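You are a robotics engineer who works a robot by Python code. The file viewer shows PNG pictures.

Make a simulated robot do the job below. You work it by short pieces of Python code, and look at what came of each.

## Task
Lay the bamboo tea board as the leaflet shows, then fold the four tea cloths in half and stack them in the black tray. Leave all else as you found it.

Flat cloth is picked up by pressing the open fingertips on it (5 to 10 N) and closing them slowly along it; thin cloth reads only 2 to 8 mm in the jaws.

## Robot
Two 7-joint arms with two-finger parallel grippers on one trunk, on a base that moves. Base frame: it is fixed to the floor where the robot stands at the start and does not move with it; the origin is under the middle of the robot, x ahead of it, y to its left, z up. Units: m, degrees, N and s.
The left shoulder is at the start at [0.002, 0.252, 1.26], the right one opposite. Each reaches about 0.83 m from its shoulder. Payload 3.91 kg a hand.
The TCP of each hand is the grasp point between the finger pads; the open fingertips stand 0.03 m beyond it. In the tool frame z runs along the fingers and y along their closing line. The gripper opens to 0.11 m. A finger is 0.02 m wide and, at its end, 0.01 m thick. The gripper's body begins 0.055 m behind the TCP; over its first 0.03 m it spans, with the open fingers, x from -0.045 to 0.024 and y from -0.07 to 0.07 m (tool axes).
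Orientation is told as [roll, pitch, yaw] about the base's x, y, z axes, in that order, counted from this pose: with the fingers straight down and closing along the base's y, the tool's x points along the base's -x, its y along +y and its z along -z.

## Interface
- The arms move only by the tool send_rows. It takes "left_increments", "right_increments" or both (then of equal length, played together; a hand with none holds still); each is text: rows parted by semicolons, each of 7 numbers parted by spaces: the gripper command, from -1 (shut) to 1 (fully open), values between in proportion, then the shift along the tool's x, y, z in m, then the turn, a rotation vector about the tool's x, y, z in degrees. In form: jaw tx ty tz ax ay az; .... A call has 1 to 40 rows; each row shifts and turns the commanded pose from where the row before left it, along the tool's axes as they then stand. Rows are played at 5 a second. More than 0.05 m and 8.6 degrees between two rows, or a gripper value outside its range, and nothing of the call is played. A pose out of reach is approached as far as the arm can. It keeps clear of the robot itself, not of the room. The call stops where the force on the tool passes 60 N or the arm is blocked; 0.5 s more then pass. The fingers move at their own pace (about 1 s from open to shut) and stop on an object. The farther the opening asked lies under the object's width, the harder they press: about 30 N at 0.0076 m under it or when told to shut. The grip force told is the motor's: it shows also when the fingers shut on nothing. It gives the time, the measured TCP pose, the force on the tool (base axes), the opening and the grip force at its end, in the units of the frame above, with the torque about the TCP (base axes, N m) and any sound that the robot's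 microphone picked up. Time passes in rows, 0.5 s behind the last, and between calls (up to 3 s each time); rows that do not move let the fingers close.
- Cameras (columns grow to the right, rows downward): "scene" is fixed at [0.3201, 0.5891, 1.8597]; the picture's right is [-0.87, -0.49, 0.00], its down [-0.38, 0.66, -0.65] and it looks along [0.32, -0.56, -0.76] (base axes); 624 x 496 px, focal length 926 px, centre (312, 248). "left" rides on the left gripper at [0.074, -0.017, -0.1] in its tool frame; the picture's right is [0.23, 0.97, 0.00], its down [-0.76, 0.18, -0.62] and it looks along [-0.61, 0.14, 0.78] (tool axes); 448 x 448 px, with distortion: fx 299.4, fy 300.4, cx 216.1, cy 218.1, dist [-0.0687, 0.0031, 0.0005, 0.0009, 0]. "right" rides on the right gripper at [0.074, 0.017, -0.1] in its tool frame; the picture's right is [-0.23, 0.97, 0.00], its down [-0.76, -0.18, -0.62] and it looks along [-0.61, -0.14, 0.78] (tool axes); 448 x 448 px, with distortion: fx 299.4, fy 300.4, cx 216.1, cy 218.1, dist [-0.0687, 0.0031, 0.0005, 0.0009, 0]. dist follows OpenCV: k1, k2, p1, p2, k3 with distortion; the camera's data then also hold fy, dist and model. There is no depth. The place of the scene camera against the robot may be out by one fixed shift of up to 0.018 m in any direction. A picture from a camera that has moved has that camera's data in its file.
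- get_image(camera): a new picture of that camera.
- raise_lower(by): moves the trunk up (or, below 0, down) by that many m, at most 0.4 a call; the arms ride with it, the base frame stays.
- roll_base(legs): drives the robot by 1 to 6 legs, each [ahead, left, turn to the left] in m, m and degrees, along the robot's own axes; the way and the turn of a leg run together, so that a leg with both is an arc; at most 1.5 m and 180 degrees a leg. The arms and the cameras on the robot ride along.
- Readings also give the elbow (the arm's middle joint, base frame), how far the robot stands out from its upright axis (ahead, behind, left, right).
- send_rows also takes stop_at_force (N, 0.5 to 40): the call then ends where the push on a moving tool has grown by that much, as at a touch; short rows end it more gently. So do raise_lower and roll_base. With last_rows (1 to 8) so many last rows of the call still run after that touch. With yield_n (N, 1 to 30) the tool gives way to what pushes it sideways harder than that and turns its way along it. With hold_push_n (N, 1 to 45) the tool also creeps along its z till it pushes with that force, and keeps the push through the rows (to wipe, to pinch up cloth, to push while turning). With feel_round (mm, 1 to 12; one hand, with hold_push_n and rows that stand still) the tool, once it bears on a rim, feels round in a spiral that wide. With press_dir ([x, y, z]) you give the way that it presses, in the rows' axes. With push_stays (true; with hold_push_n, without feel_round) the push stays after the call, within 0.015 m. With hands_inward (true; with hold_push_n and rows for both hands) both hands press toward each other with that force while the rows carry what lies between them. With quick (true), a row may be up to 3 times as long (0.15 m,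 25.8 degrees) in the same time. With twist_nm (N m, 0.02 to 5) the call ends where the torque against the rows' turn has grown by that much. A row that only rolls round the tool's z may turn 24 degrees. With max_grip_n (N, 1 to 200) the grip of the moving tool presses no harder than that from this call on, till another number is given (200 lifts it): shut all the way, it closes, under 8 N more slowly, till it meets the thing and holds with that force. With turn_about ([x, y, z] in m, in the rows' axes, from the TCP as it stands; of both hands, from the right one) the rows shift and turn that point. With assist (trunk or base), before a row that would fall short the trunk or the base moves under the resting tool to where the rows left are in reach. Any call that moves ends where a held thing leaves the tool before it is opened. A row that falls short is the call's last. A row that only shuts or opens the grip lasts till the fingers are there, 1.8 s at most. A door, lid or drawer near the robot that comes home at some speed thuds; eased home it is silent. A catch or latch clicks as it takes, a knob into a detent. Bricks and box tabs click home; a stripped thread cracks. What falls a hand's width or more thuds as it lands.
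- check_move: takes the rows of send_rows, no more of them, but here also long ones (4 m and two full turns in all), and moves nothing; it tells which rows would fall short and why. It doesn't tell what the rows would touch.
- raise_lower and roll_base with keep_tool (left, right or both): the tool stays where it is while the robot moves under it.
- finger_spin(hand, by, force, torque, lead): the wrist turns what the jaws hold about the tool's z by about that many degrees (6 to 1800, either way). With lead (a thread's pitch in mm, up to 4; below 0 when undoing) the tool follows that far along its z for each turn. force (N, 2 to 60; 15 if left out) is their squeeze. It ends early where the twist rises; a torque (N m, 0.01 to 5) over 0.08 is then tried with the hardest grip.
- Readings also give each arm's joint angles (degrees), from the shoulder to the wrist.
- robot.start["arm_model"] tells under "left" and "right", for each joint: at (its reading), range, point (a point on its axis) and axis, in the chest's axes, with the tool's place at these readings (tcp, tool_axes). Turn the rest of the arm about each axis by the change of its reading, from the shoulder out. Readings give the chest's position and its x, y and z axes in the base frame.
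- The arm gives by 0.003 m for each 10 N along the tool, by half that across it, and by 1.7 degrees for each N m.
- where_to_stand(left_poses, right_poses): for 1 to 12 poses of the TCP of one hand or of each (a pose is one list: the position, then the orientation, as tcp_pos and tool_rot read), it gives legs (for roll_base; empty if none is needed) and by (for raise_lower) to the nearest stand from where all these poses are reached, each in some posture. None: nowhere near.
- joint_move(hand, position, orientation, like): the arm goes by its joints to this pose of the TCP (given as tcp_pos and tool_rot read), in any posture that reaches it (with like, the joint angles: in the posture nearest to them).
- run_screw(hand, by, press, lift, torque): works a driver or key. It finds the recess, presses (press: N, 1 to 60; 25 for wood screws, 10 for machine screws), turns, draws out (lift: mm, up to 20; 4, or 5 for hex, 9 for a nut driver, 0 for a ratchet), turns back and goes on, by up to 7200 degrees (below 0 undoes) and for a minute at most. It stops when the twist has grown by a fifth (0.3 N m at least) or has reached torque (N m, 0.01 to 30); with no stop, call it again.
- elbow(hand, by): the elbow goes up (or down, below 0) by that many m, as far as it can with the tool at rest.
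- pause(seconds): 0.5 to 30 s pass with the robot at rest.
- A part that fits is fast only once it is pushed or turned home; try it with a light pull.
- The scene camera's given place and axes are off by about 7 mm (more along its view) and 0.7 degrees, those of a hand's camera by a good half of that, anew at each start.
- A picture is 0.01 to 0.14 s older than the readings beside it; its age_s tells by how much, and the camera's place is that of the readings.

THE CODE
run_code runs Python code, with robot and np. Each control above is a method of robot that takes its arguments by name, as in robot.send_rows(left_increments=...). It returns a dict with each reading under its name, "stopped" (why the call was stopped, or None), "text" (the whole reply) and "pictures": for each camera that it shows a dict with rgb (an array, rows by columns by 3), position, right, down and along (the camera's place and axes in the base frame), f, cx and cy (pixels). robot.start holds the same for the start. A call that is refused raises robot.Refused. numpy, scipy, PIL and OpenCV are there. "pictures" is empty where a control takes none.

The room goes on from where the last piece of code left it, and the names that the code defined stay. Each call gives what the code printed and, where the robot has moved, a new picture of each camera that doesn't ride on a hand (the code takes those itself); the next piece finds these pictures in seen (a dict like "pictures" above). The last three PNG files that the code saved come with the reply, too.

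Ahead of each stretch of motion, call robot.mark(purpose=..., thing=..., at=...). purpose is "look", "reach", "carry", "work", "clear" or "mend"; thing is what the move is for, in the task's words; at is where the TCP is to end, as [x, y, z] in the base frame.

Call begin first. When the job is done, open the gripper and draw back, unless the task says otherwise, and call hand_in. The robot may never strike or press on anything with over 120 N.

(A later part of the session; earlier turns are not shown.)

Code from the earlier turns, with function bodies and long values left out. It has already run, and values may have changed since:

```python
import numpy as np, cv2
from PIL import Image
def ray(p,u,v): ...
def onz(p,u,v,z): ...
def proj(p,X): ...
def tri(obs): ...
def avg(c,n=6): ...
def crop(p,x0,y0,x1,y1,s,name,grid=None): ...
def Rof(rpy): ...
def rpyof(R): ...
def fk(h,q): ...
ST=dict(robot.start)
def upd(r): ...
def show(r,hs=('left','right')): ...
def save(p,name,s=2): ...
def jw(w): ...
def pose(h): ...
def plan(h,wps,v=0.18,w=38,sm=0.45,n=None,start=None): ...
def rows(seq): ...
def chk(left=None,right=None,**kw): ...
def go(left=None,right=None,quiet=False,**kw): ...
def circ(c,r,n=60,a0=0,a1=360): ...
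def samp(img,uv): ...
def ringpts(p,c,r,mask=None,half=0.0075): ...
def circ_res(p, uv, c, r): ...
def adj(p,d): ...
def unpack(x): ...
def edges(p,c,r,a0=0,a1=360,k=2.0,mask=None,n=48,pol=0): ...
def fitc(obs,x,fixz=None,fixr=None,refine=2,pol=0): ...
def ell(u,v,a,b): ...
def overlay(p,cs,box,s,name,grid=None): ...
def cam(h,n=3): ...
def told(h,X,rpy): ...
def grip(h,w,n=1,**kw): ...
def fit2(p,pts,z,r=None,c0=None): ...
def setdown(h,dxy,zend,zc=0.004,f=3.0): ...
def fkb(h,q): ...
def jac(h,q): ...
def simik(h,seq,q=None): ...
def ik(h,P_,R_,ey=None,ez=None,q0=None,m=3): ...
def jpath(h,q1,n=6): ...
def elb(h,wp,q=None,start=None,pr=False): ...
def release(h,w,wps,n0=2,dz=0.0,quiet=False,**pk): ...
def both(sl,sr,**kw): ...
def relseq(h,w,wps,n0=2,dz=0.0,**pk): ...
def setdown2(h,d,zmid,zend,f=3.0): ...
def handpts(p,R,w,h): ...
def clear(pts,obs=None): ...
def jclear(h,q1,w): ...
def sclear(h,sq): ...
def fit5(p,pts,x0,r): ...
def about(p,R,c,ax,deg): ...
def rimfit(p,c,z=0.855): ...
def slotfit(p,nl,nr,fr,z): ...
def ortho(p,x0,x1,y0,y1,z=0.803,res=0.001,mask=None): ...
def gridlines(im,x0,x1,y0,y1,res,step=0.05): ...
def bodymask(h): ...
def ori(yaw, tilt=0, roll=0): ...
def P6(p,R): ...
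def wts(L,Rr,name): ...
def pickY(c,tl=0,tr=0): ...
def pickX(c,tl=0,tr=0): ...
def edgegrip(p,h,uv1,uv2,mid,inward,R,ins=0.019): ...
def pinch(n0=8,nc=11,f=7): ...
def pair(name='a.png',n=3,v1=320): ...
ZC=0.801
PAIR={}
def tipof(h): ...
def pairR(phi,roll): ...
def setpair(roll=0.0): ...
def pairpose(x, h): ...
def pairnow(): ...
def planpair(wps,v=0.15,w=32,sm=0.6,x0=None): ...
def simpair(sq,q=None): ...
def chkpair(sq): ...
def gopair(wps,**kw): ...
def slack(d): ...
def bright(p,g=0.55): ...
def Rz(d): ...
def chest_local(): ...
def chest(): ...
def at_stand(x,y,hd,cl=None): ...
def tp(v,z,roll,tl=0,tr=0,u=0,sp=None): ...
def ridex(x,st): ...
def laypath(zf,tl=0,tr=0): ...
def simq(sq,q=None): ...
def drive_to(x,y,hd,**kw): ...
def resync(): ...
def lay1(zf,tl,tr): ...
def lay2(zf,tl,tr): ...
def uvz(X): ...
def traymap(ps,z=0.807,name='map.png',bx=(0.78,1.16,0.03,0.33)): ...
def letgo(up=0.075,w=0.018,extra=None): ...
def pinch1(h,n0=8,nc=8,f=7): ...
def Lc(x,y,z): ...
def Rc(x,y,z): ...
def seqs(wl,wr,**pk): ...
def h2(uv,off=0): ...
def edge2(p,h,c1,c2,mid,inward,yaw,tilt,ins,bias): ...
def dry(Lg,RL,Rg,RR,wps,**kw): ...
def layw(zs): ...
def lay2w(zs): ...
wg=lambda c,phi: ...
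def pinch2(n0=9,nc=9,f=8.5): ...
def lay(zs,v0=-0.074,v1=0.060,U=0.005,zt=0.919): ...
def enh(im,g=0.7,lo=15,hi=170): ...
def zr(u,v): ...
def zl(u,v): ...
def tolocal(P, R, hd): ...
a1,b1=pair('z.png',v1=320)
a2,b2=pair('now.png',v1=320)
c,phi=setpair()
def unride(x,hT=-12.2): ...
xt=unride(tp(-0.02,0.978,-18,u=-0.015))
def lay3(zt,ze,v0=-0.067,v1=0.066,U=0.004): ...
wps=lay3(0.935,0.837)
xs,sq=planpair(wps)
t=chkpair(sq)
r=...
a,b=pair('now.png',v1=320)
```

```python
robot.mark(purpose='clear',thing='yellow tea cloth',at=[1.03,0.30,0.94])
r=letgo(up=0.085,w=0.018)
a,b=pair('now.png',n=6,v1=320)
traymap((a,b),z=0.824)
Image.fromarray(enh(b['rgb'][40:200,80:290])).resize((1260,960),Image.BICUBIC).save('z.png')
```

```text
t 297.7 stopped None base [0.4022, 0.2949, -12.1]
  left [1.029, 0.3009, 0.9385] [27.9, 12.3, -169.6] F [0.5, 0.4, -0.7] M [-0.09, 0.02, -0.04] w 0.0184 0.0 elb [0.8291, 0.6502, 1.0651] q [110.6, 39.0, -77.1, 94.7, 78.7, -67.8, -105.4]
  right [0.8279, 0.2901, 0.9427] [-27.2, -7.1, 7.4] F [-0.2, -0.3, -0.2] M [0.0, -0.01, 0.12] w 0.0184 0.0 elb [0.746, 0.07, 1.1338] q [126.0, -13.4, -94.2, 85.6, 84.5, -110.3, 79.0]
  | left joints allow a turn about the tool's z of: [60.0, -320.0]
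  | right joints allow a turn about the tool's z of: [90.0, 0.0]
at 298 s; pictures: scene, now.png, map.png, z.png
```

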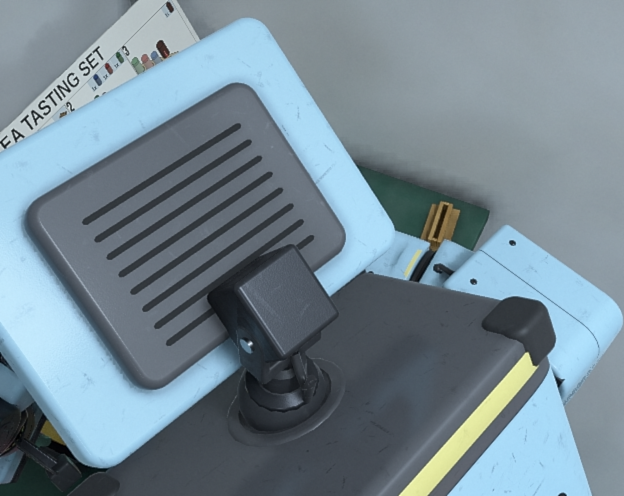

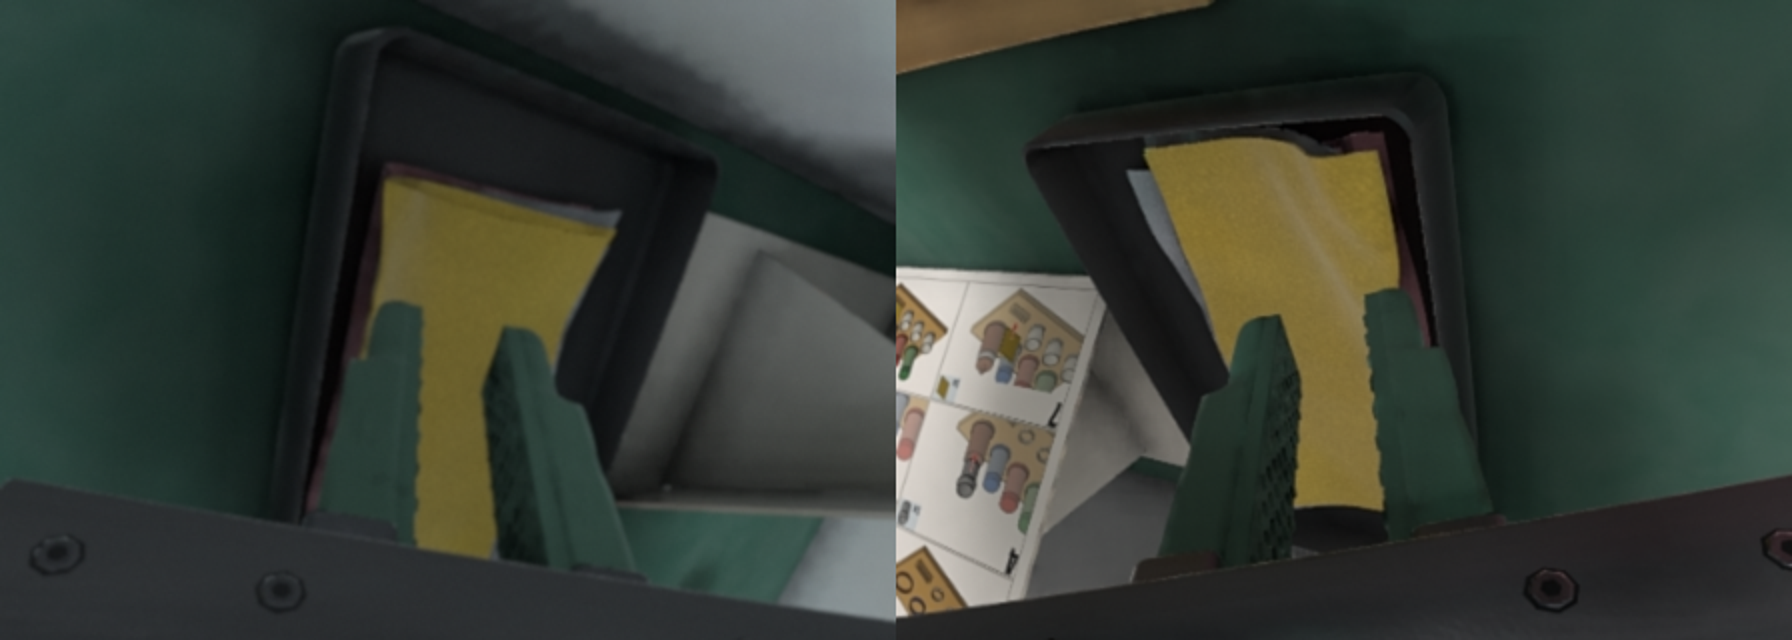

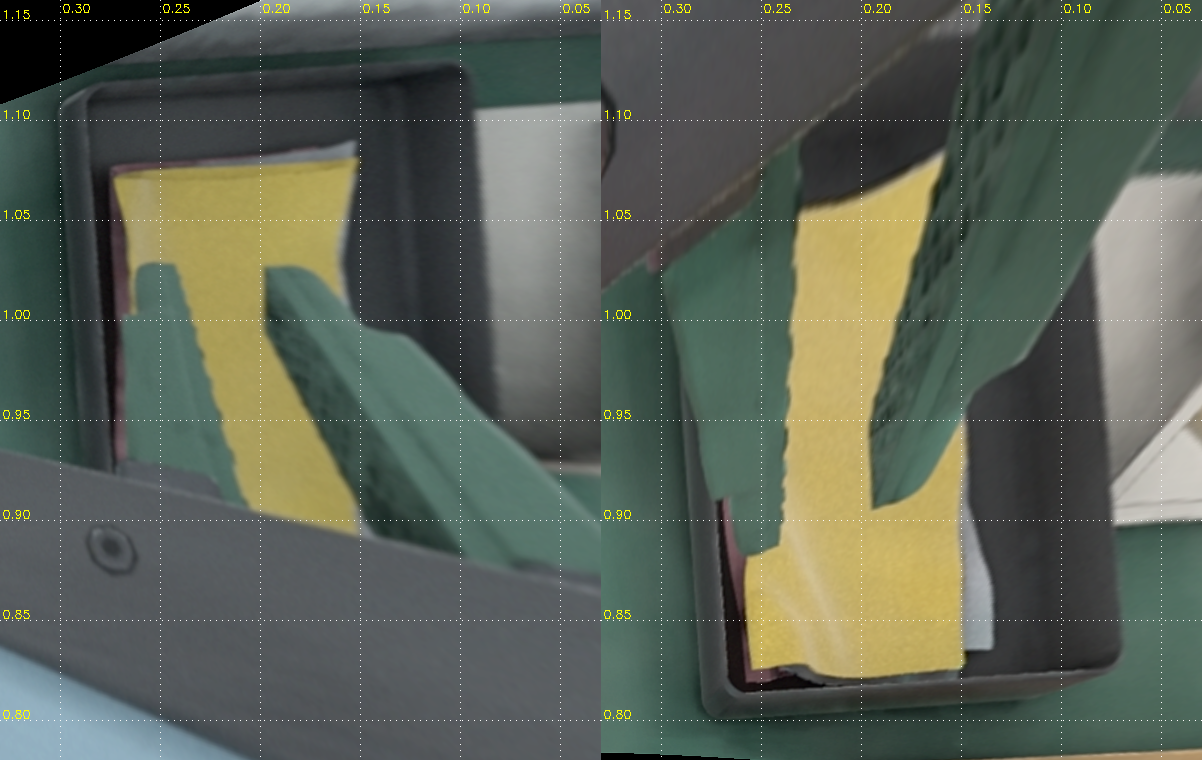

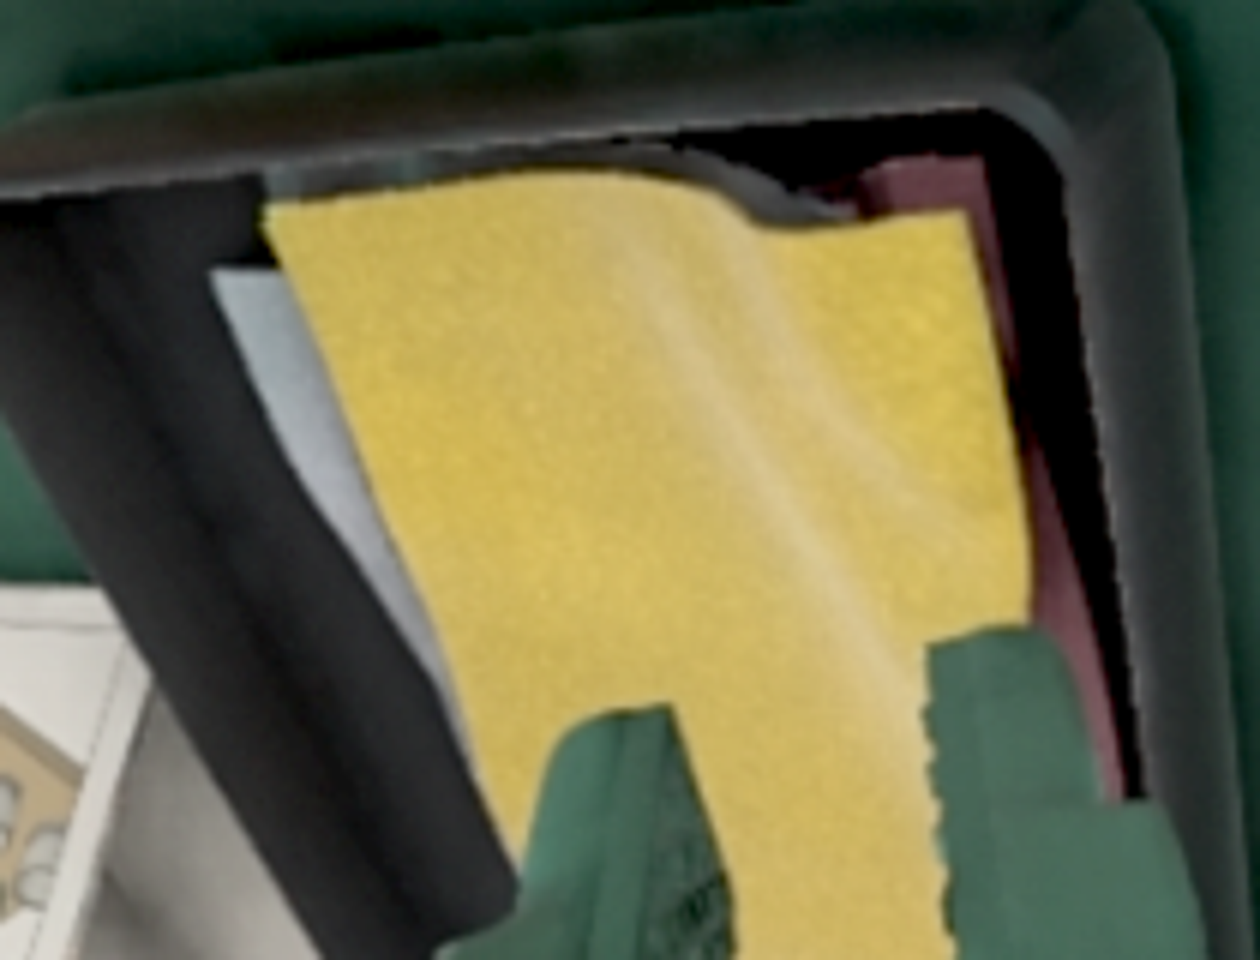

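```python
robot.mark(purpose='reach',thing='cream tea cloth',at=[0.645,0.80,0.83])
r=upd(robot.roll_base(legs=[[0,0,41.0]])); show(r)
a,b=pair('now.png',v1=320)
```

```text
t 300.1 stopped None base [0.3999, 0.2947, 28.6]
  left [0.8728, 0.7085, 0.9382] [27.9, 12.3, -128.9] F [0.0, 0.6, -0.6] M [-0.07, -0.05, -0.03] w 0.0184 0.1 elb [0.4941, 0.843, 1.064] q [110.6, 38.9, -77.1, 94.7, 78.6, -67.8, -105.4]
  right [0.7267, 0.5698, 0.9428] [-27.2, -7.1, 48.1] F [0.0, -0.2, -0.2] M [-0.02, -0.01, 0.12] w 0.0184 0.0 elb [0.808, 0.3501, 1.1349] q [126.0, -13.4, -94.2, 85.6, 84.5, -110.3, 79.0]
at 300 s; pictures: scene, now.png
```

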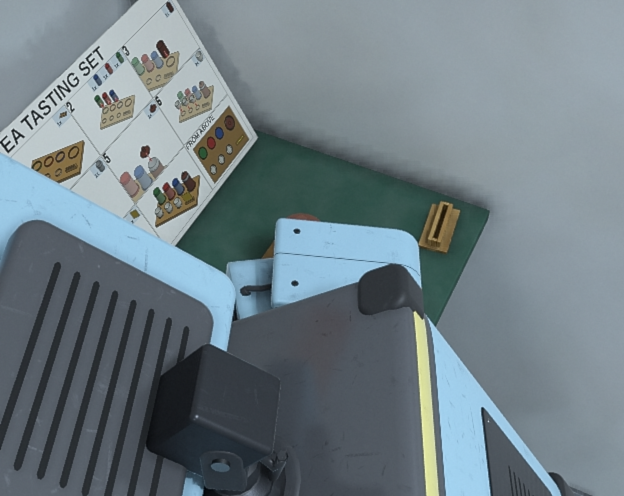

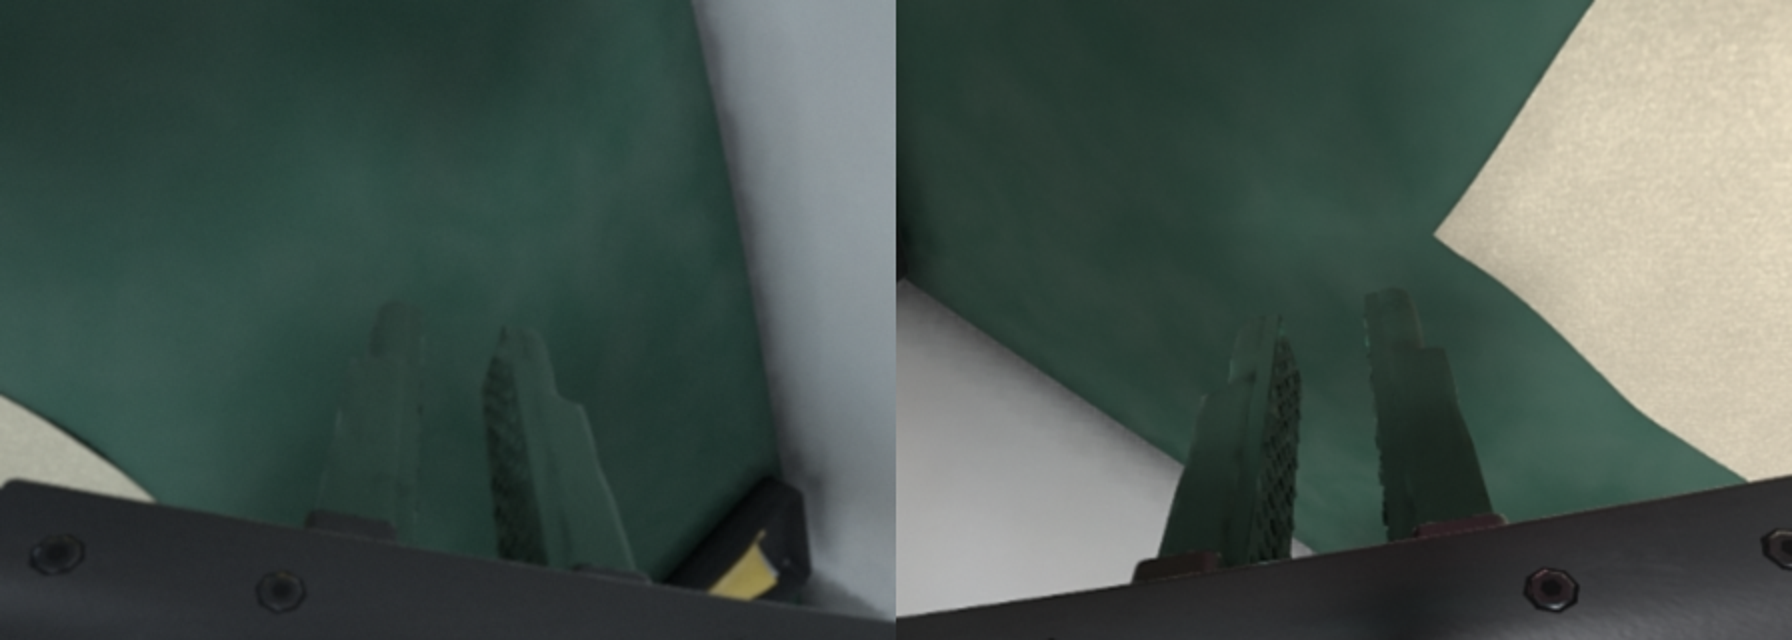

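```python
c1=onz(b,*h2((1433,235),896),ZC); print(c1,onz(b,*h2((1745,481),896),ZC),onz(b,*h2((1594,0),896),ZC))
ang=1.0
t_=np.array([np.cos(np.radians(ang)),np.sin(np.radians(ang)),0]); n_=np.array([-t_[1],t_[0],0]); m=c1-0.126*t_
RLg=ori(-90+ang,-14); RRg=ori(90+ang,8)
Lg=m+n_*0.236+[0,0,0.002]-RLg[:,2]*0.03; Rg=m+n_*0.017+[0,0,0.001]-RRg[:,2]*0.03
wl=[(Lg+[0,0,0.097],RLg,0.036)]; wr=[(Rg+[0,0,0.112],RRg,0.036)]
sq=seqs(wl+[(Lg,RLg,None)],wr+[(Rg,RRg,None)]); t=chkpair(sq); print(Lg,Rg,simq(sq),t)
print([round(float(np.linalg.norm(l[0]-r_[0])),3) for l,r_ in zip(sq['left'],sq['right'])])
if t.startswith('every'):
    robot.mark(purpose='reach',thing='cream tea cloth',at=[float(x) for x in Lg])
    r=go(left=wl,right=wr)
    a,b=pair('now.png',v1=320)
```

```text
[0.7757 0.5787 0.801 ] [0.7642 0.7614 0.801 ] [0.6793 0.5654 0.801 ]
[0.6457 0.8052 0.8321] [0.6494 0.5893 0.8317]  l z1.059 err0.000 j2 39 j4 95..120 j6 -98/-90 j7 -105 | r z1.039 err0.000 j2 -13 j4 85..99 j6 -110/-82 j7 79 | every row is in reach
[0.202, 0.2, 0.196, 0.193, 0.191, 0.191, 0.195, 0.2, 0.207, 0.213, 0.216, 0.216, 0.216, 0.216]
t 302.6 stopped None base [0.3999, 0.2947, 28.6]
  left [0.6451, 0.8058, 0.9297] [0.0, 14.1, -89.1] F [0.4, 0.0, -0.4] M [0.03, 0.06, 0.02] w 0.0345 0.0 elb [0.3628, 0.8819, 1.094] q [115.8, 62.8, -83.2, 120.4, 77.8, -100.6, -61.8]
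  right [0.6488, 0.5896, 0.9437] [-0.1, -7.9, 91.0] F [-0.7, 0.2, 0.0] M [0.01, -0.08, -0.05] w 0.0343 0.1 elb [0.838, 0.3199, 1.1239] q [123.3, -6.1, -88.0, 98.5, 88.4, -85.3, 42.5]
  | left joints allow a turn about the tool's z of: [110.0, -230.0]
  | right joints allow a turn about the tool's z of: [130.0, -210.0]
at 303 s; pictures: scene, now.png
```

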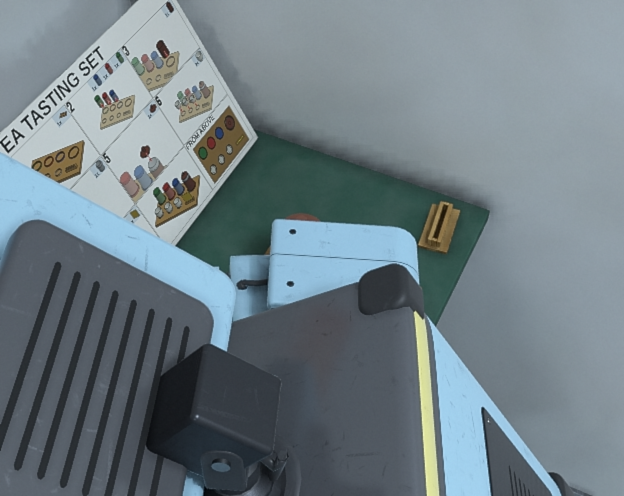

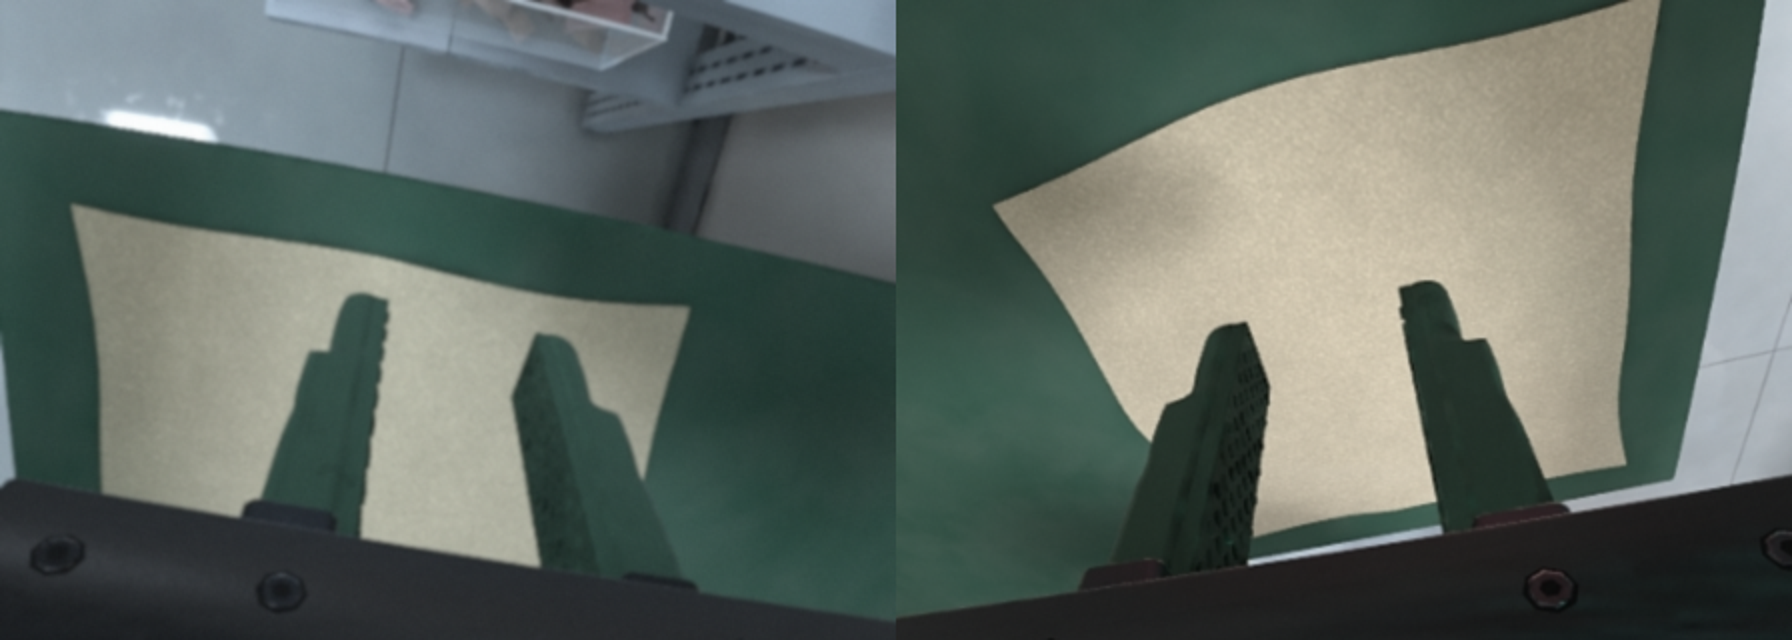

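```python
for uv in[(585,128),(266,14),(603,68),(680,0),(895,60)]:
    print(uv,[onz(a,*h2(uv),z).round(2) for z in(0,0.15,0.4,0.6)])
Image.fromarray(b['rgb'][:60,320:420]).resize((1000,600),Image.BICUBIC).save('z.png')
# edge lines near the cut-off corner
rgb=b['rgb'].astype(float); m_=(rgb[...,0]-rgb[...,1]); lum=rgb[...,0]
def cross(v):
    th=(v.min()+v.max())/2; i=np.where((v[:-1]-th)*(v[1:]-th)<0)[0][0]; return i+(th-v[i])/(v[i+1]-v[i])
top=np.array([(u,cross(lum[:30,u])) for u in range(325,355,3)]); rt=np.array([(368+cross(lum[v,368:392]),v) for v in range(1,25,2)])
p1=np.polyfit(top[:,0],top[:,1],1); p2=np.polyfit(rt[:,1],rt[:,0],1)
v=(p1[0]*p2[1]+p1[1])/(1-p1[0]*p2[0]); u=p2[0]*v+p2[1]; print(u,v,2*u+0.5+896,2*v+0.5)
cR=(2*u+0.5+896,2*v+0.5)
Lg,RLg=edge2(a,'left',(71,204),(691,307),(380,257),(0,-1,0),-87,-14,0.016,(0.0045,0,0))
Rg,RRg=edge2(b,'right',(992,206),cR,(1285,80),(0,1,0),93,8,0.021,(0.0,0,0))
```

```text
(585, 128) [array([0.9 , 0.98, 0.  ]), array([0.86, 0.96, 0.15]), array([0.8 , 0.93, 0.4 ]), array([0.74, 0.91, 0.6 ])]
(266, 14) [array([0.38, 1.01, 0.  ]), array([0.42, 0.99, 0.15]), array([0.48, 0.95, 0.4 ]), array([0.52, 0.92, 0.6 ])]
(603, 68) [array([0.9 , 1.07, 0.  ]), array([0.86, 1.04, 0.15]), array([0.79, 0.99, 0.4 ]), array([0.74, 0.94, 0.6 ])]
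(680, 0) [array([0.99, 1.19, 0.  ]), array([0.93, 1.14, 0.15]), array([0.85, 1.06, 0.4 ]), array([0.78, 1.  , 0.6 ])]
(895, 60) [array([1.37, 1.23, 0.  ]), array([1.26, 1.17, 0.15]), array([1.09, 1.08, 0.4 ]), array([0.94, 1.01, 0.6 ])]
382.3474905609599 -3.971828156558357 1661.1949811219197 -7.443656313116714
left corners [0.5047 0.8105 0.801 ] [0.7567 0.8286 0.801 ] len 0.2526 edge dir -175.9 pinch [0.6352 0.8012 0.801 ]
right corners [0.7799 0.5773 0.801 ] [0.5254 0.5601 0.801 ] len 0.2552 edge dir 3.9 pinch [0.6527 0.5823 0.801 ]
at 303 s; pictures: z.png
```

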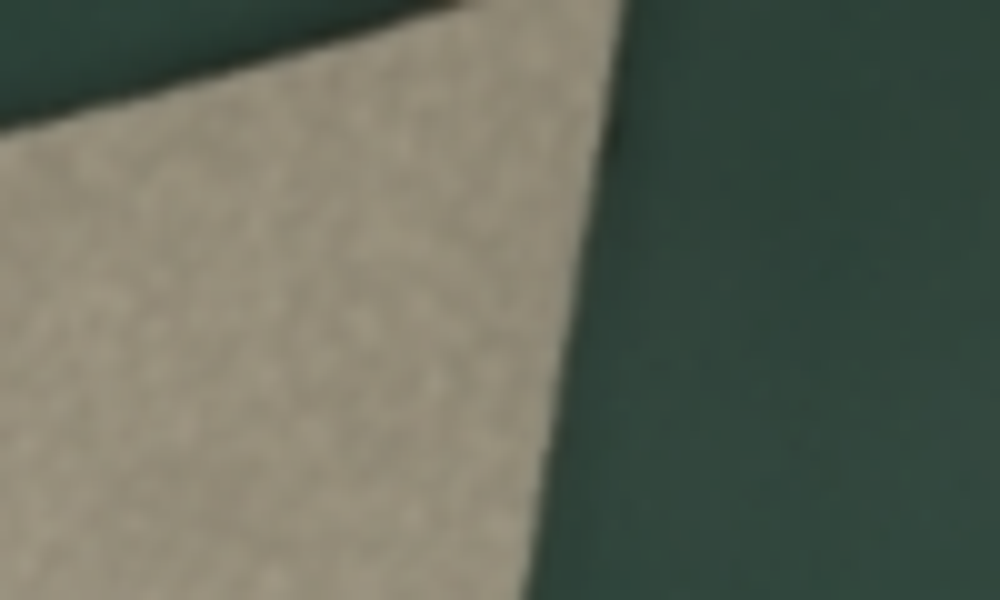

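```python
Lg,RLg=edge2(a,'left',(71,204),(691,307),(380,257),(0,-1,0),-86,-14,0.016,(0.0045,0,0))
Rg,RRg=edge2(b,'right',(992,206),cR,(1285,80),(0,1,0),94,8,0.021,(-0.001,0,0))
wl=[(Lg+[0,0,0.03],RLg,0.036),(Lg+[0,0,0.005],RLg,0.036,0.06)]; wr=[(Rg+[0,0,0.03],RRg,0.036),(Rg+[0,0,0.006],RRg,0.036,0.06)]
E,Q=elb('left',wl); t=chkpair(seqs(wl,wr)); print(t)
if t.startswith('every') and E[:,1].max()<0.90:
    robot.mark(purpose='reach',thing='cream tea cloth',at=[float(x) for x in Lg])
    r=go(left=wl,right=wr)
    a1,b1=pair('z.png',v1=320)
    robot.mark(purpose='work',thing='cream tea cloth',at=[float(x) for x in Lg])
    r=pinch2()
    a2,b2=pair('now.png',v1=320)
```

```text
left corners [0.5047 0.8105 0.801 ] [0.7567 0.8286 0.801 ] len 0.2526 edge dir -175.9 pinch [0.6352 0.8012 0.801 ]
right corners [0.7799 0.5773 0.801 ] [0.5254 0.5601 0.801 ] len 0.2552 edge dir 3.9 pinch [0.6517 0.5823 0.801 ]
left elbow y 0.879 0.882 z min 1.06 err 0.0 qend [106.  63. -89. 121.  67. -92. -55.] elb end [0.36   0.8792 1.0605]
every row is in reach
t 304.4 stopped None base [0.3999, 0.2947, 28.6]
  left [0.6339, 0.7939, 0.8356] [-0.1, 14.1, -86.1] F [0.2, 0.2, 0.0] M [0.0, 0.03, 0.0] w 0.0345 0.1 elb [0.3601, 0.8789, 1.057] q [105.0, 62.4, -88.1, 121.3, 67.0, -92.3, -54.9]
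  right [0.6537, 0.5812, 0.8373] [0.0, -8.2, 94.1] F [0.0, -0.1, -0.1] M [0.05, 0.02, -0.02] w 0.0343 0.0 elb [0.843, 0.3121, 1.0651] q [114.0, -4.6, -98.3, 99.2, 77.9, -76.8, 40.0]
  | left joints allow a turn about the tool's z of: [120.0, -230.0]
  | right joints allow a turn about the tool's z of: [150.0, -210.0]
t 310.4 stopped None base [0.3999, 0.2947, 28.6]
  left [0.6336, 0.7955, 0.8302] [0.3, 13.9, -85.8] F [1.0, -0.3, 9.2] M [-0.06, 0.07, 0.02] w 0.0022 29.7 elb [0.3579, 0.8791, 1.055] q [104.1, 62.7, -88.0, 120.9, 66.2, -91.2, -55.1]
  right [0.6532, 0.5821, 0.832] [0.3, -8.3, 94.0] F [-0.6, -0.5, 6.2] M [-0.01, -0.04, -0.03] w 0.0024 30.2 elb [0.8419, 0.3121, 1.0599] q [113.2, -4.7, -98.5, 98.6, 77.4, -76.5, 39.7]
  | left joints allow a turn about the tool's z of: [120.0, -230.0]
  | right joints allow a turn about the tool's z of: [150.0, -210.0]
at 310 s; pictures: scene, z.png, now.png
```

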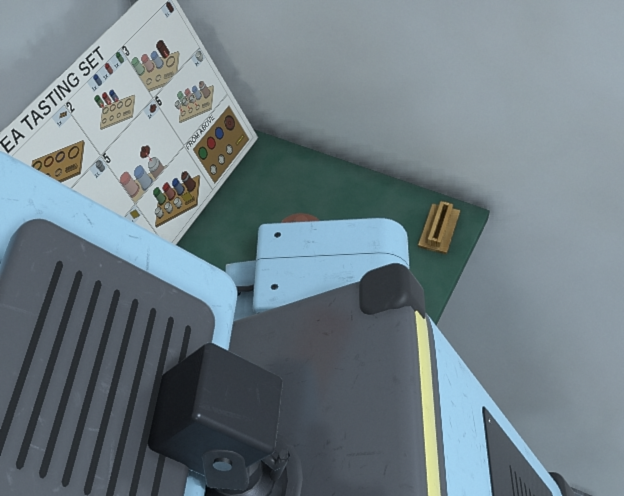

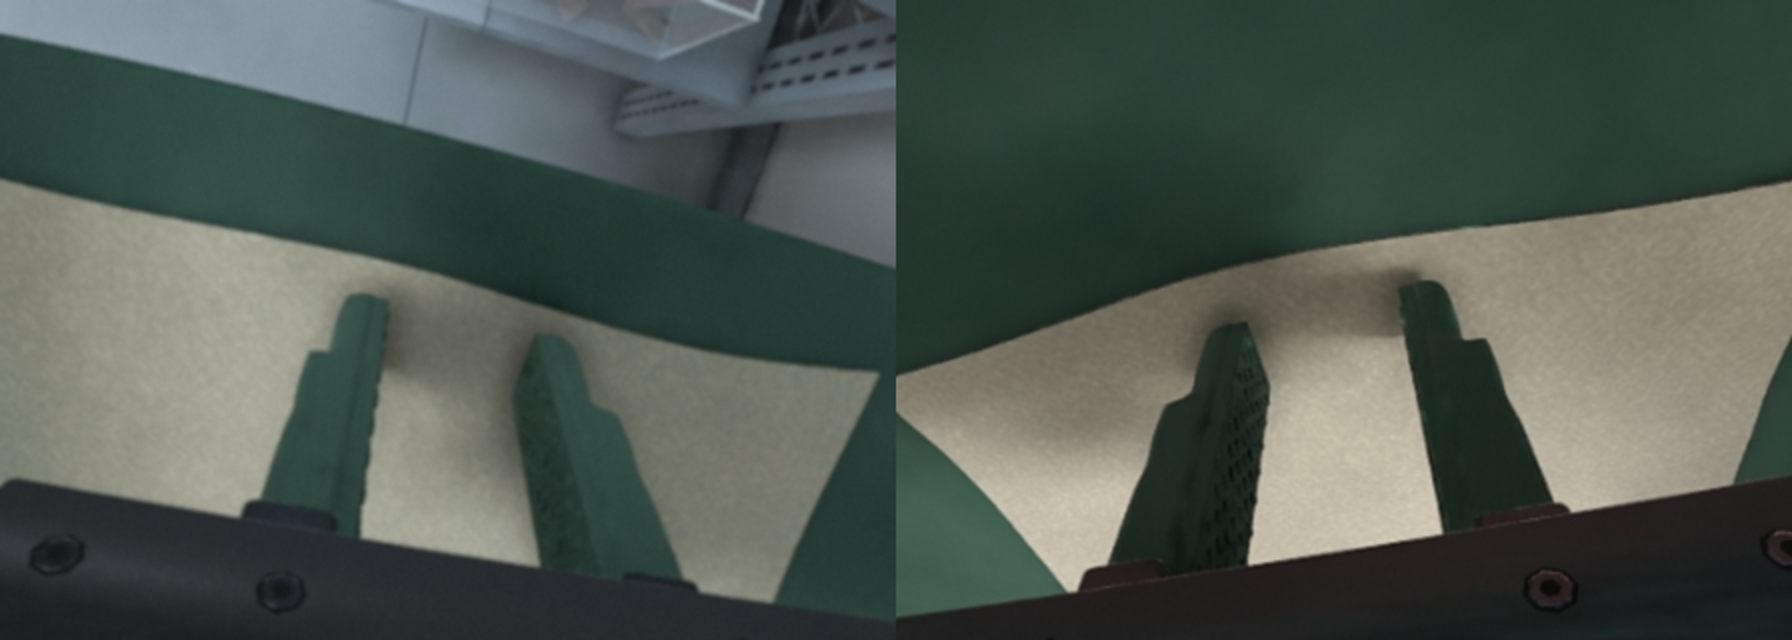

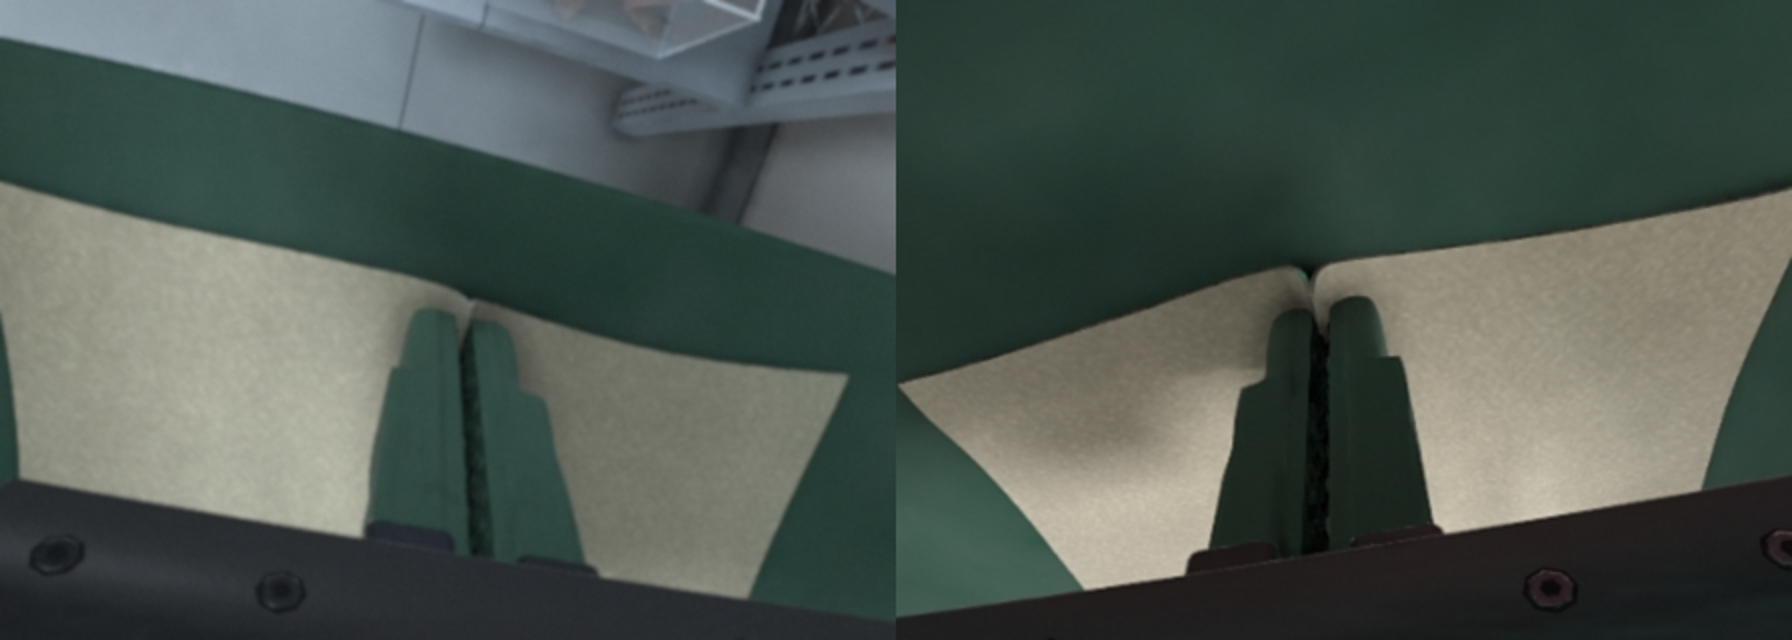

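```python
c,phi=setpair(); slack(0.008); print(c,phi,PAIR['d'])
xt=unride(tp(-0.02,0.985,-18,u=-0.015))
wps=[(c[0],c[1],0.86,phi,0,0,0,0.08),(c[0]+0.025,c[1]-0.015,0.955,phi-8,0,0,0,0.12),xt]
xs,sq=planpair(wps); t=chkpair(sq); print(simq(sq),t)
E=np.array([x[1] for x in simik('left',sq['left'])]); print(E[::3].round(3))
if t.startswith('every') and E[:,1].max()<0.90:
    robot.mark(purpose='carry',thing='cream tea cloth',at=[1.04,0.18,1.0])
    r=gopair(wps)
    a,b=pair('z.png',v1=320)
    if not r['stopped'] and min(ST['left_gripper_width'],ST['right_gripper_width'])>0.001:
        r=upd(robot.roll_base(legs=[[0,0,-40.3]])); show(r)
        resync(); print(pairnow(),uvz(PAIR['c']))
        a,b=pair('now.png',v1=320)
        traymap((a,b),z=0.824)
```

```text
[0.643  0.6946 0.8017] 95.15492728310329 0.2171681333904894
 l z1.055 err0.000 j2 14 j4 71..123 j6 -105/-82 j7 -107 | r z1.061 err0.000 j2 -5 j4 98..109 j6 -104/-104 j7 75 | every row is in reach
[[0.36  0.878 1.055]
 [0.359 0.879 1.063]
 [0.365 0.88  1.08 ]
 [0.393 0.878 1.101]
 [0.447 0.864 1.111]
 [0.509 0.836 1.113]
 [0.564 0.796 1.113]
 [0.603 0.754 1.114]]
t 315.2 stopped None base [0.3999, 0.2947, 28.6]
  left [0.9577, 0.6237, 1.006] [18.6, 13.5, -132.2] F [0.1, 0.5, -0.7] M [-0.07, 0.0, 0.01] w 0.0022 30.2 elb [0.6079, 0.75, 1.1082] q [119.8, 13.4, -75.0, 71.1, 77.1, -82.8, -106.5]
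  right [0.8083, 0.48, 1.0116] [-18.4, -8.1, 45.7] F [-0.5, -0.2, 0.2] M [0.01, -0.04, 0.11] w 0.0024 30.2 elb [0.8768, 0.2239, 1.2051] q [138.5, 11.6, -94.0, 104.5, 95.2, -101.0, 75.0]
  | left joints allow a turn about the tool's z of: [60.0, -310.0]
  | right joints allow a turn about the tool's z of: [100.0, -240.0]
t 319.2 stopped None base [0.4004, 0.2913, -12.1]
  left [1.0375, 0.1779, 1.0057] [18.5, 13.5, -173.0] F [0.4, 0.1, -0.6] M [-0.05, 0.05, 0.01] w 0.0024 29.5 elb [0.8559, 0.5019, 1.1079] q [119.8, 13.4, -75.1, 71.2, 77.0, -82.8, -106.3]
  right [0.8308, 0.1669, 1.0115] [-18.3, -8.2, 4.9] F [-0.5, -0.2, -0.1] M [0.01, -0.04, 0.13] w 0.0024 30.1 elb [0.715, -0.072, 1.205] q [138.5, 11.6, -94.0, 104.5, 95.2, -101.0, 75.0]
[  0.9405   0.1636   0.9807   3.1131 -18.       0.       0.    ] [-0.0138 -0.0212]
at 323 s; pictures: scene, z.png, now.png, map.png
```

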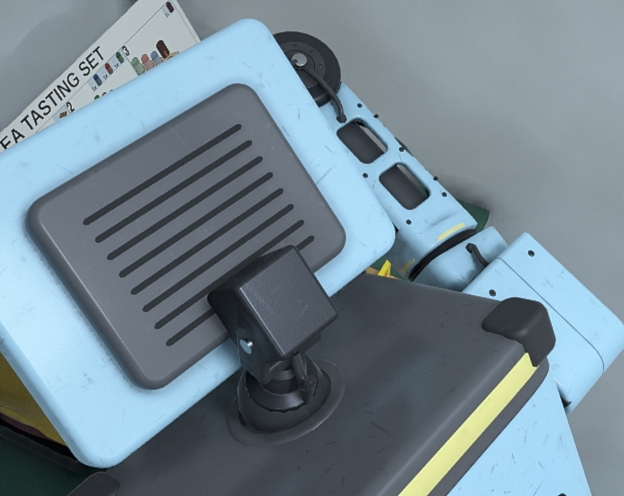

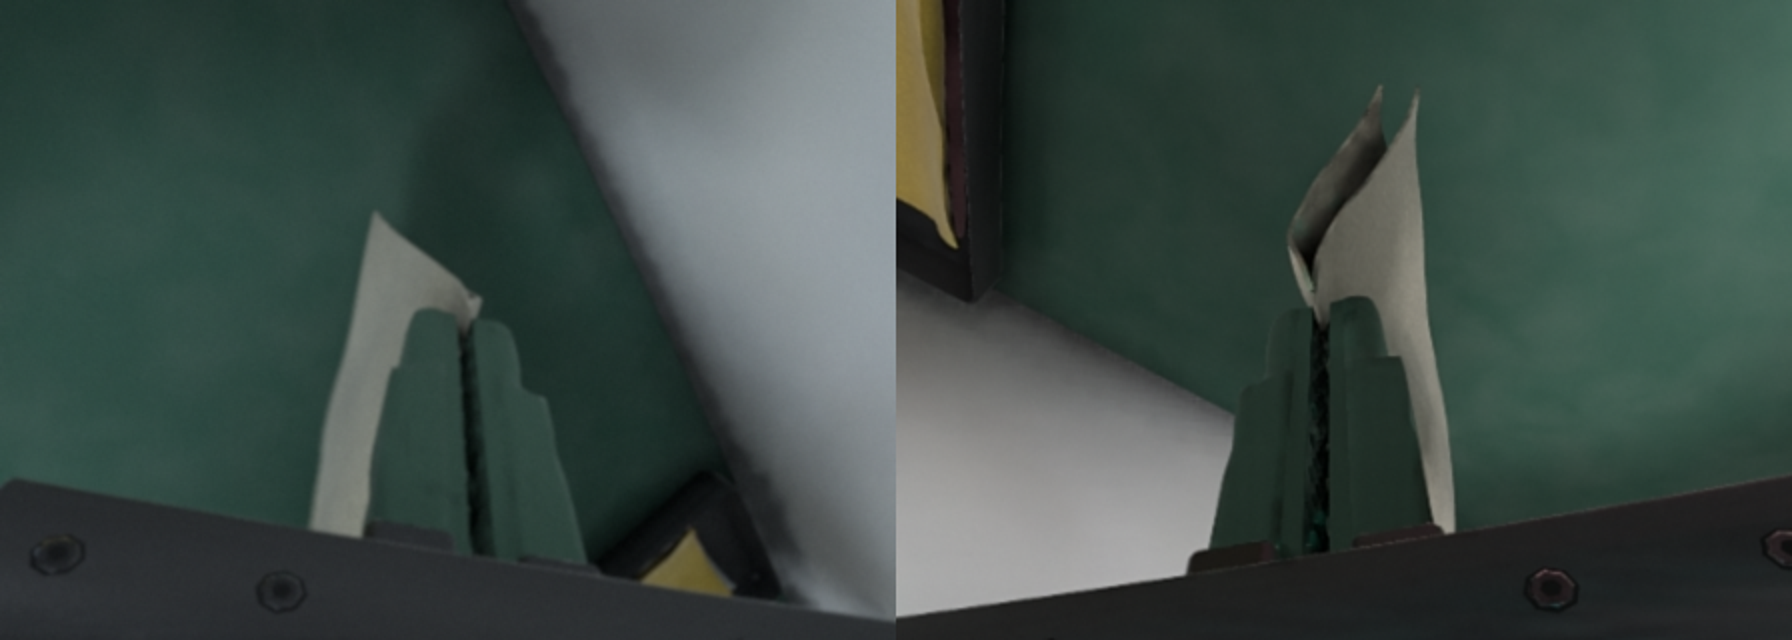

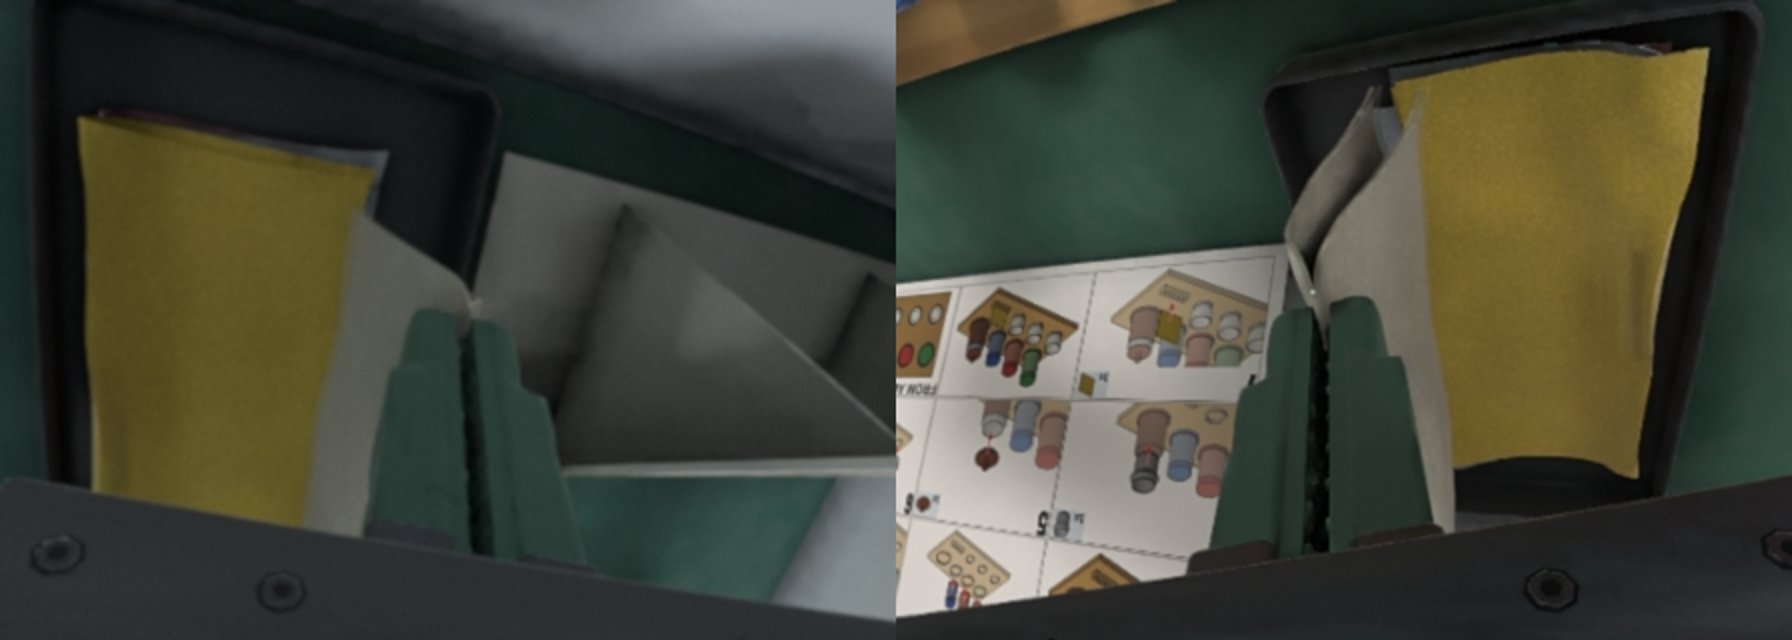

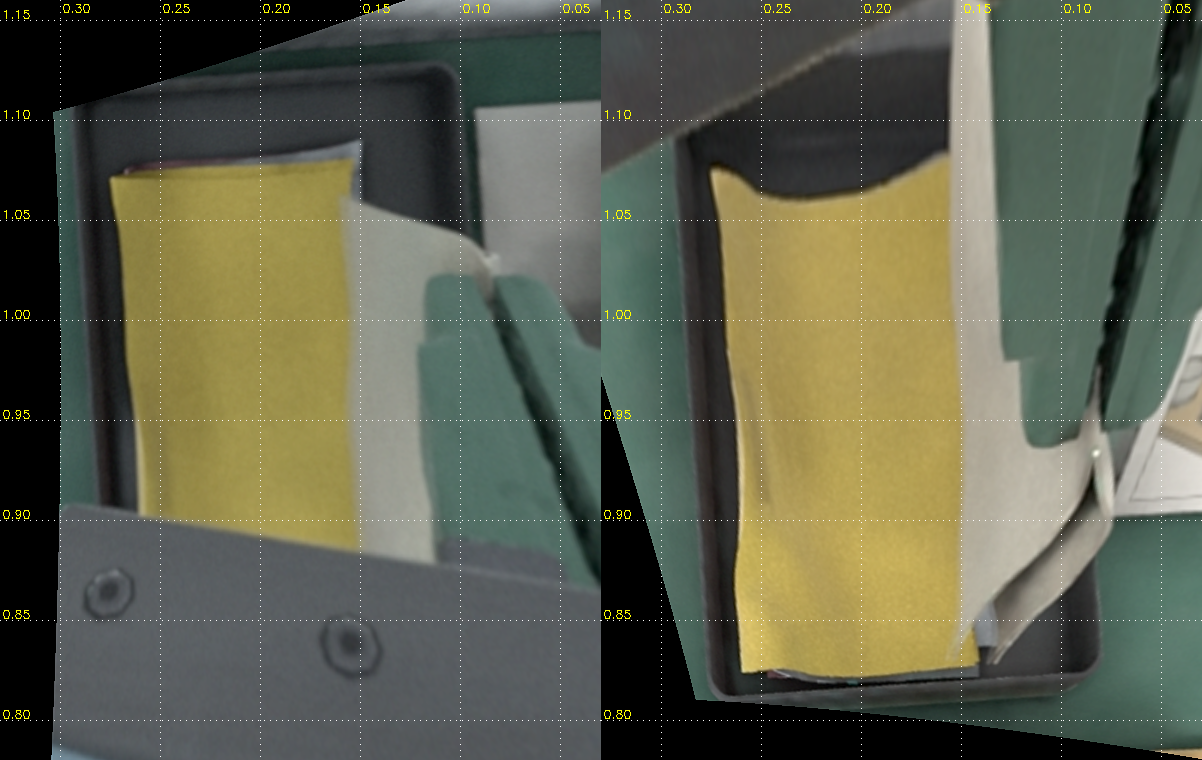

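```python
wps=lay3(0.940,0.845,v0=-0.068,v1=0.061,U=0.005)
xs,sq=planpair(wps); t=chkpair(sq); print(len(xs),t)
print('left cam max x',max((p+R@[0.074,-0.017,-0.1])[0] for p,R,_ in sq['left']))
robot.mark(purpose='work',thing='cream tea cloth',at=[float(x) for x in sq['left'][-1][0]])
if t.startswith('every'): r=gopair(wps)
a,b=pair('now.png',v1=320)
traymap((a,b),z=0.83)
```

```text
27 every row is in reach
left cam max x 1.1020559246258324
t 328.6 stopped None base [0.4004, 0.2913, -12.1]
  left [1.0513, 0.2669, 0.8708] [28.0, 12.7, -171.1] F [0.5, 0.5, -0.8] M [-0.08, 0.04, -0.02] w 0.0024 30.3 elb [0.8352, 0.609, 1.0191] q [102.2, 31.5, -74.7, 84.6, 72.4, -63.8, -111.1]
  right [0.8449, 0.2541, 0.8715] [-27.3, -8.0, 6.3] F [-0.4, -0.5, -0.2] M [0.05, -0.02, 0.15] w 0.0024 30.4 elb [0.747, 0.052, 1.1341] q [127.3, -10.7, -108.2, 87.3, 85.8, -96.2, 80.2]
  | left joints allow a turn about the tool's z of: [60.0, -320.0]
  | right joints allow a turn about the tool's z of: [90.0, -250.0]
at 329 s; pictures: scene, now.png, map.png
```

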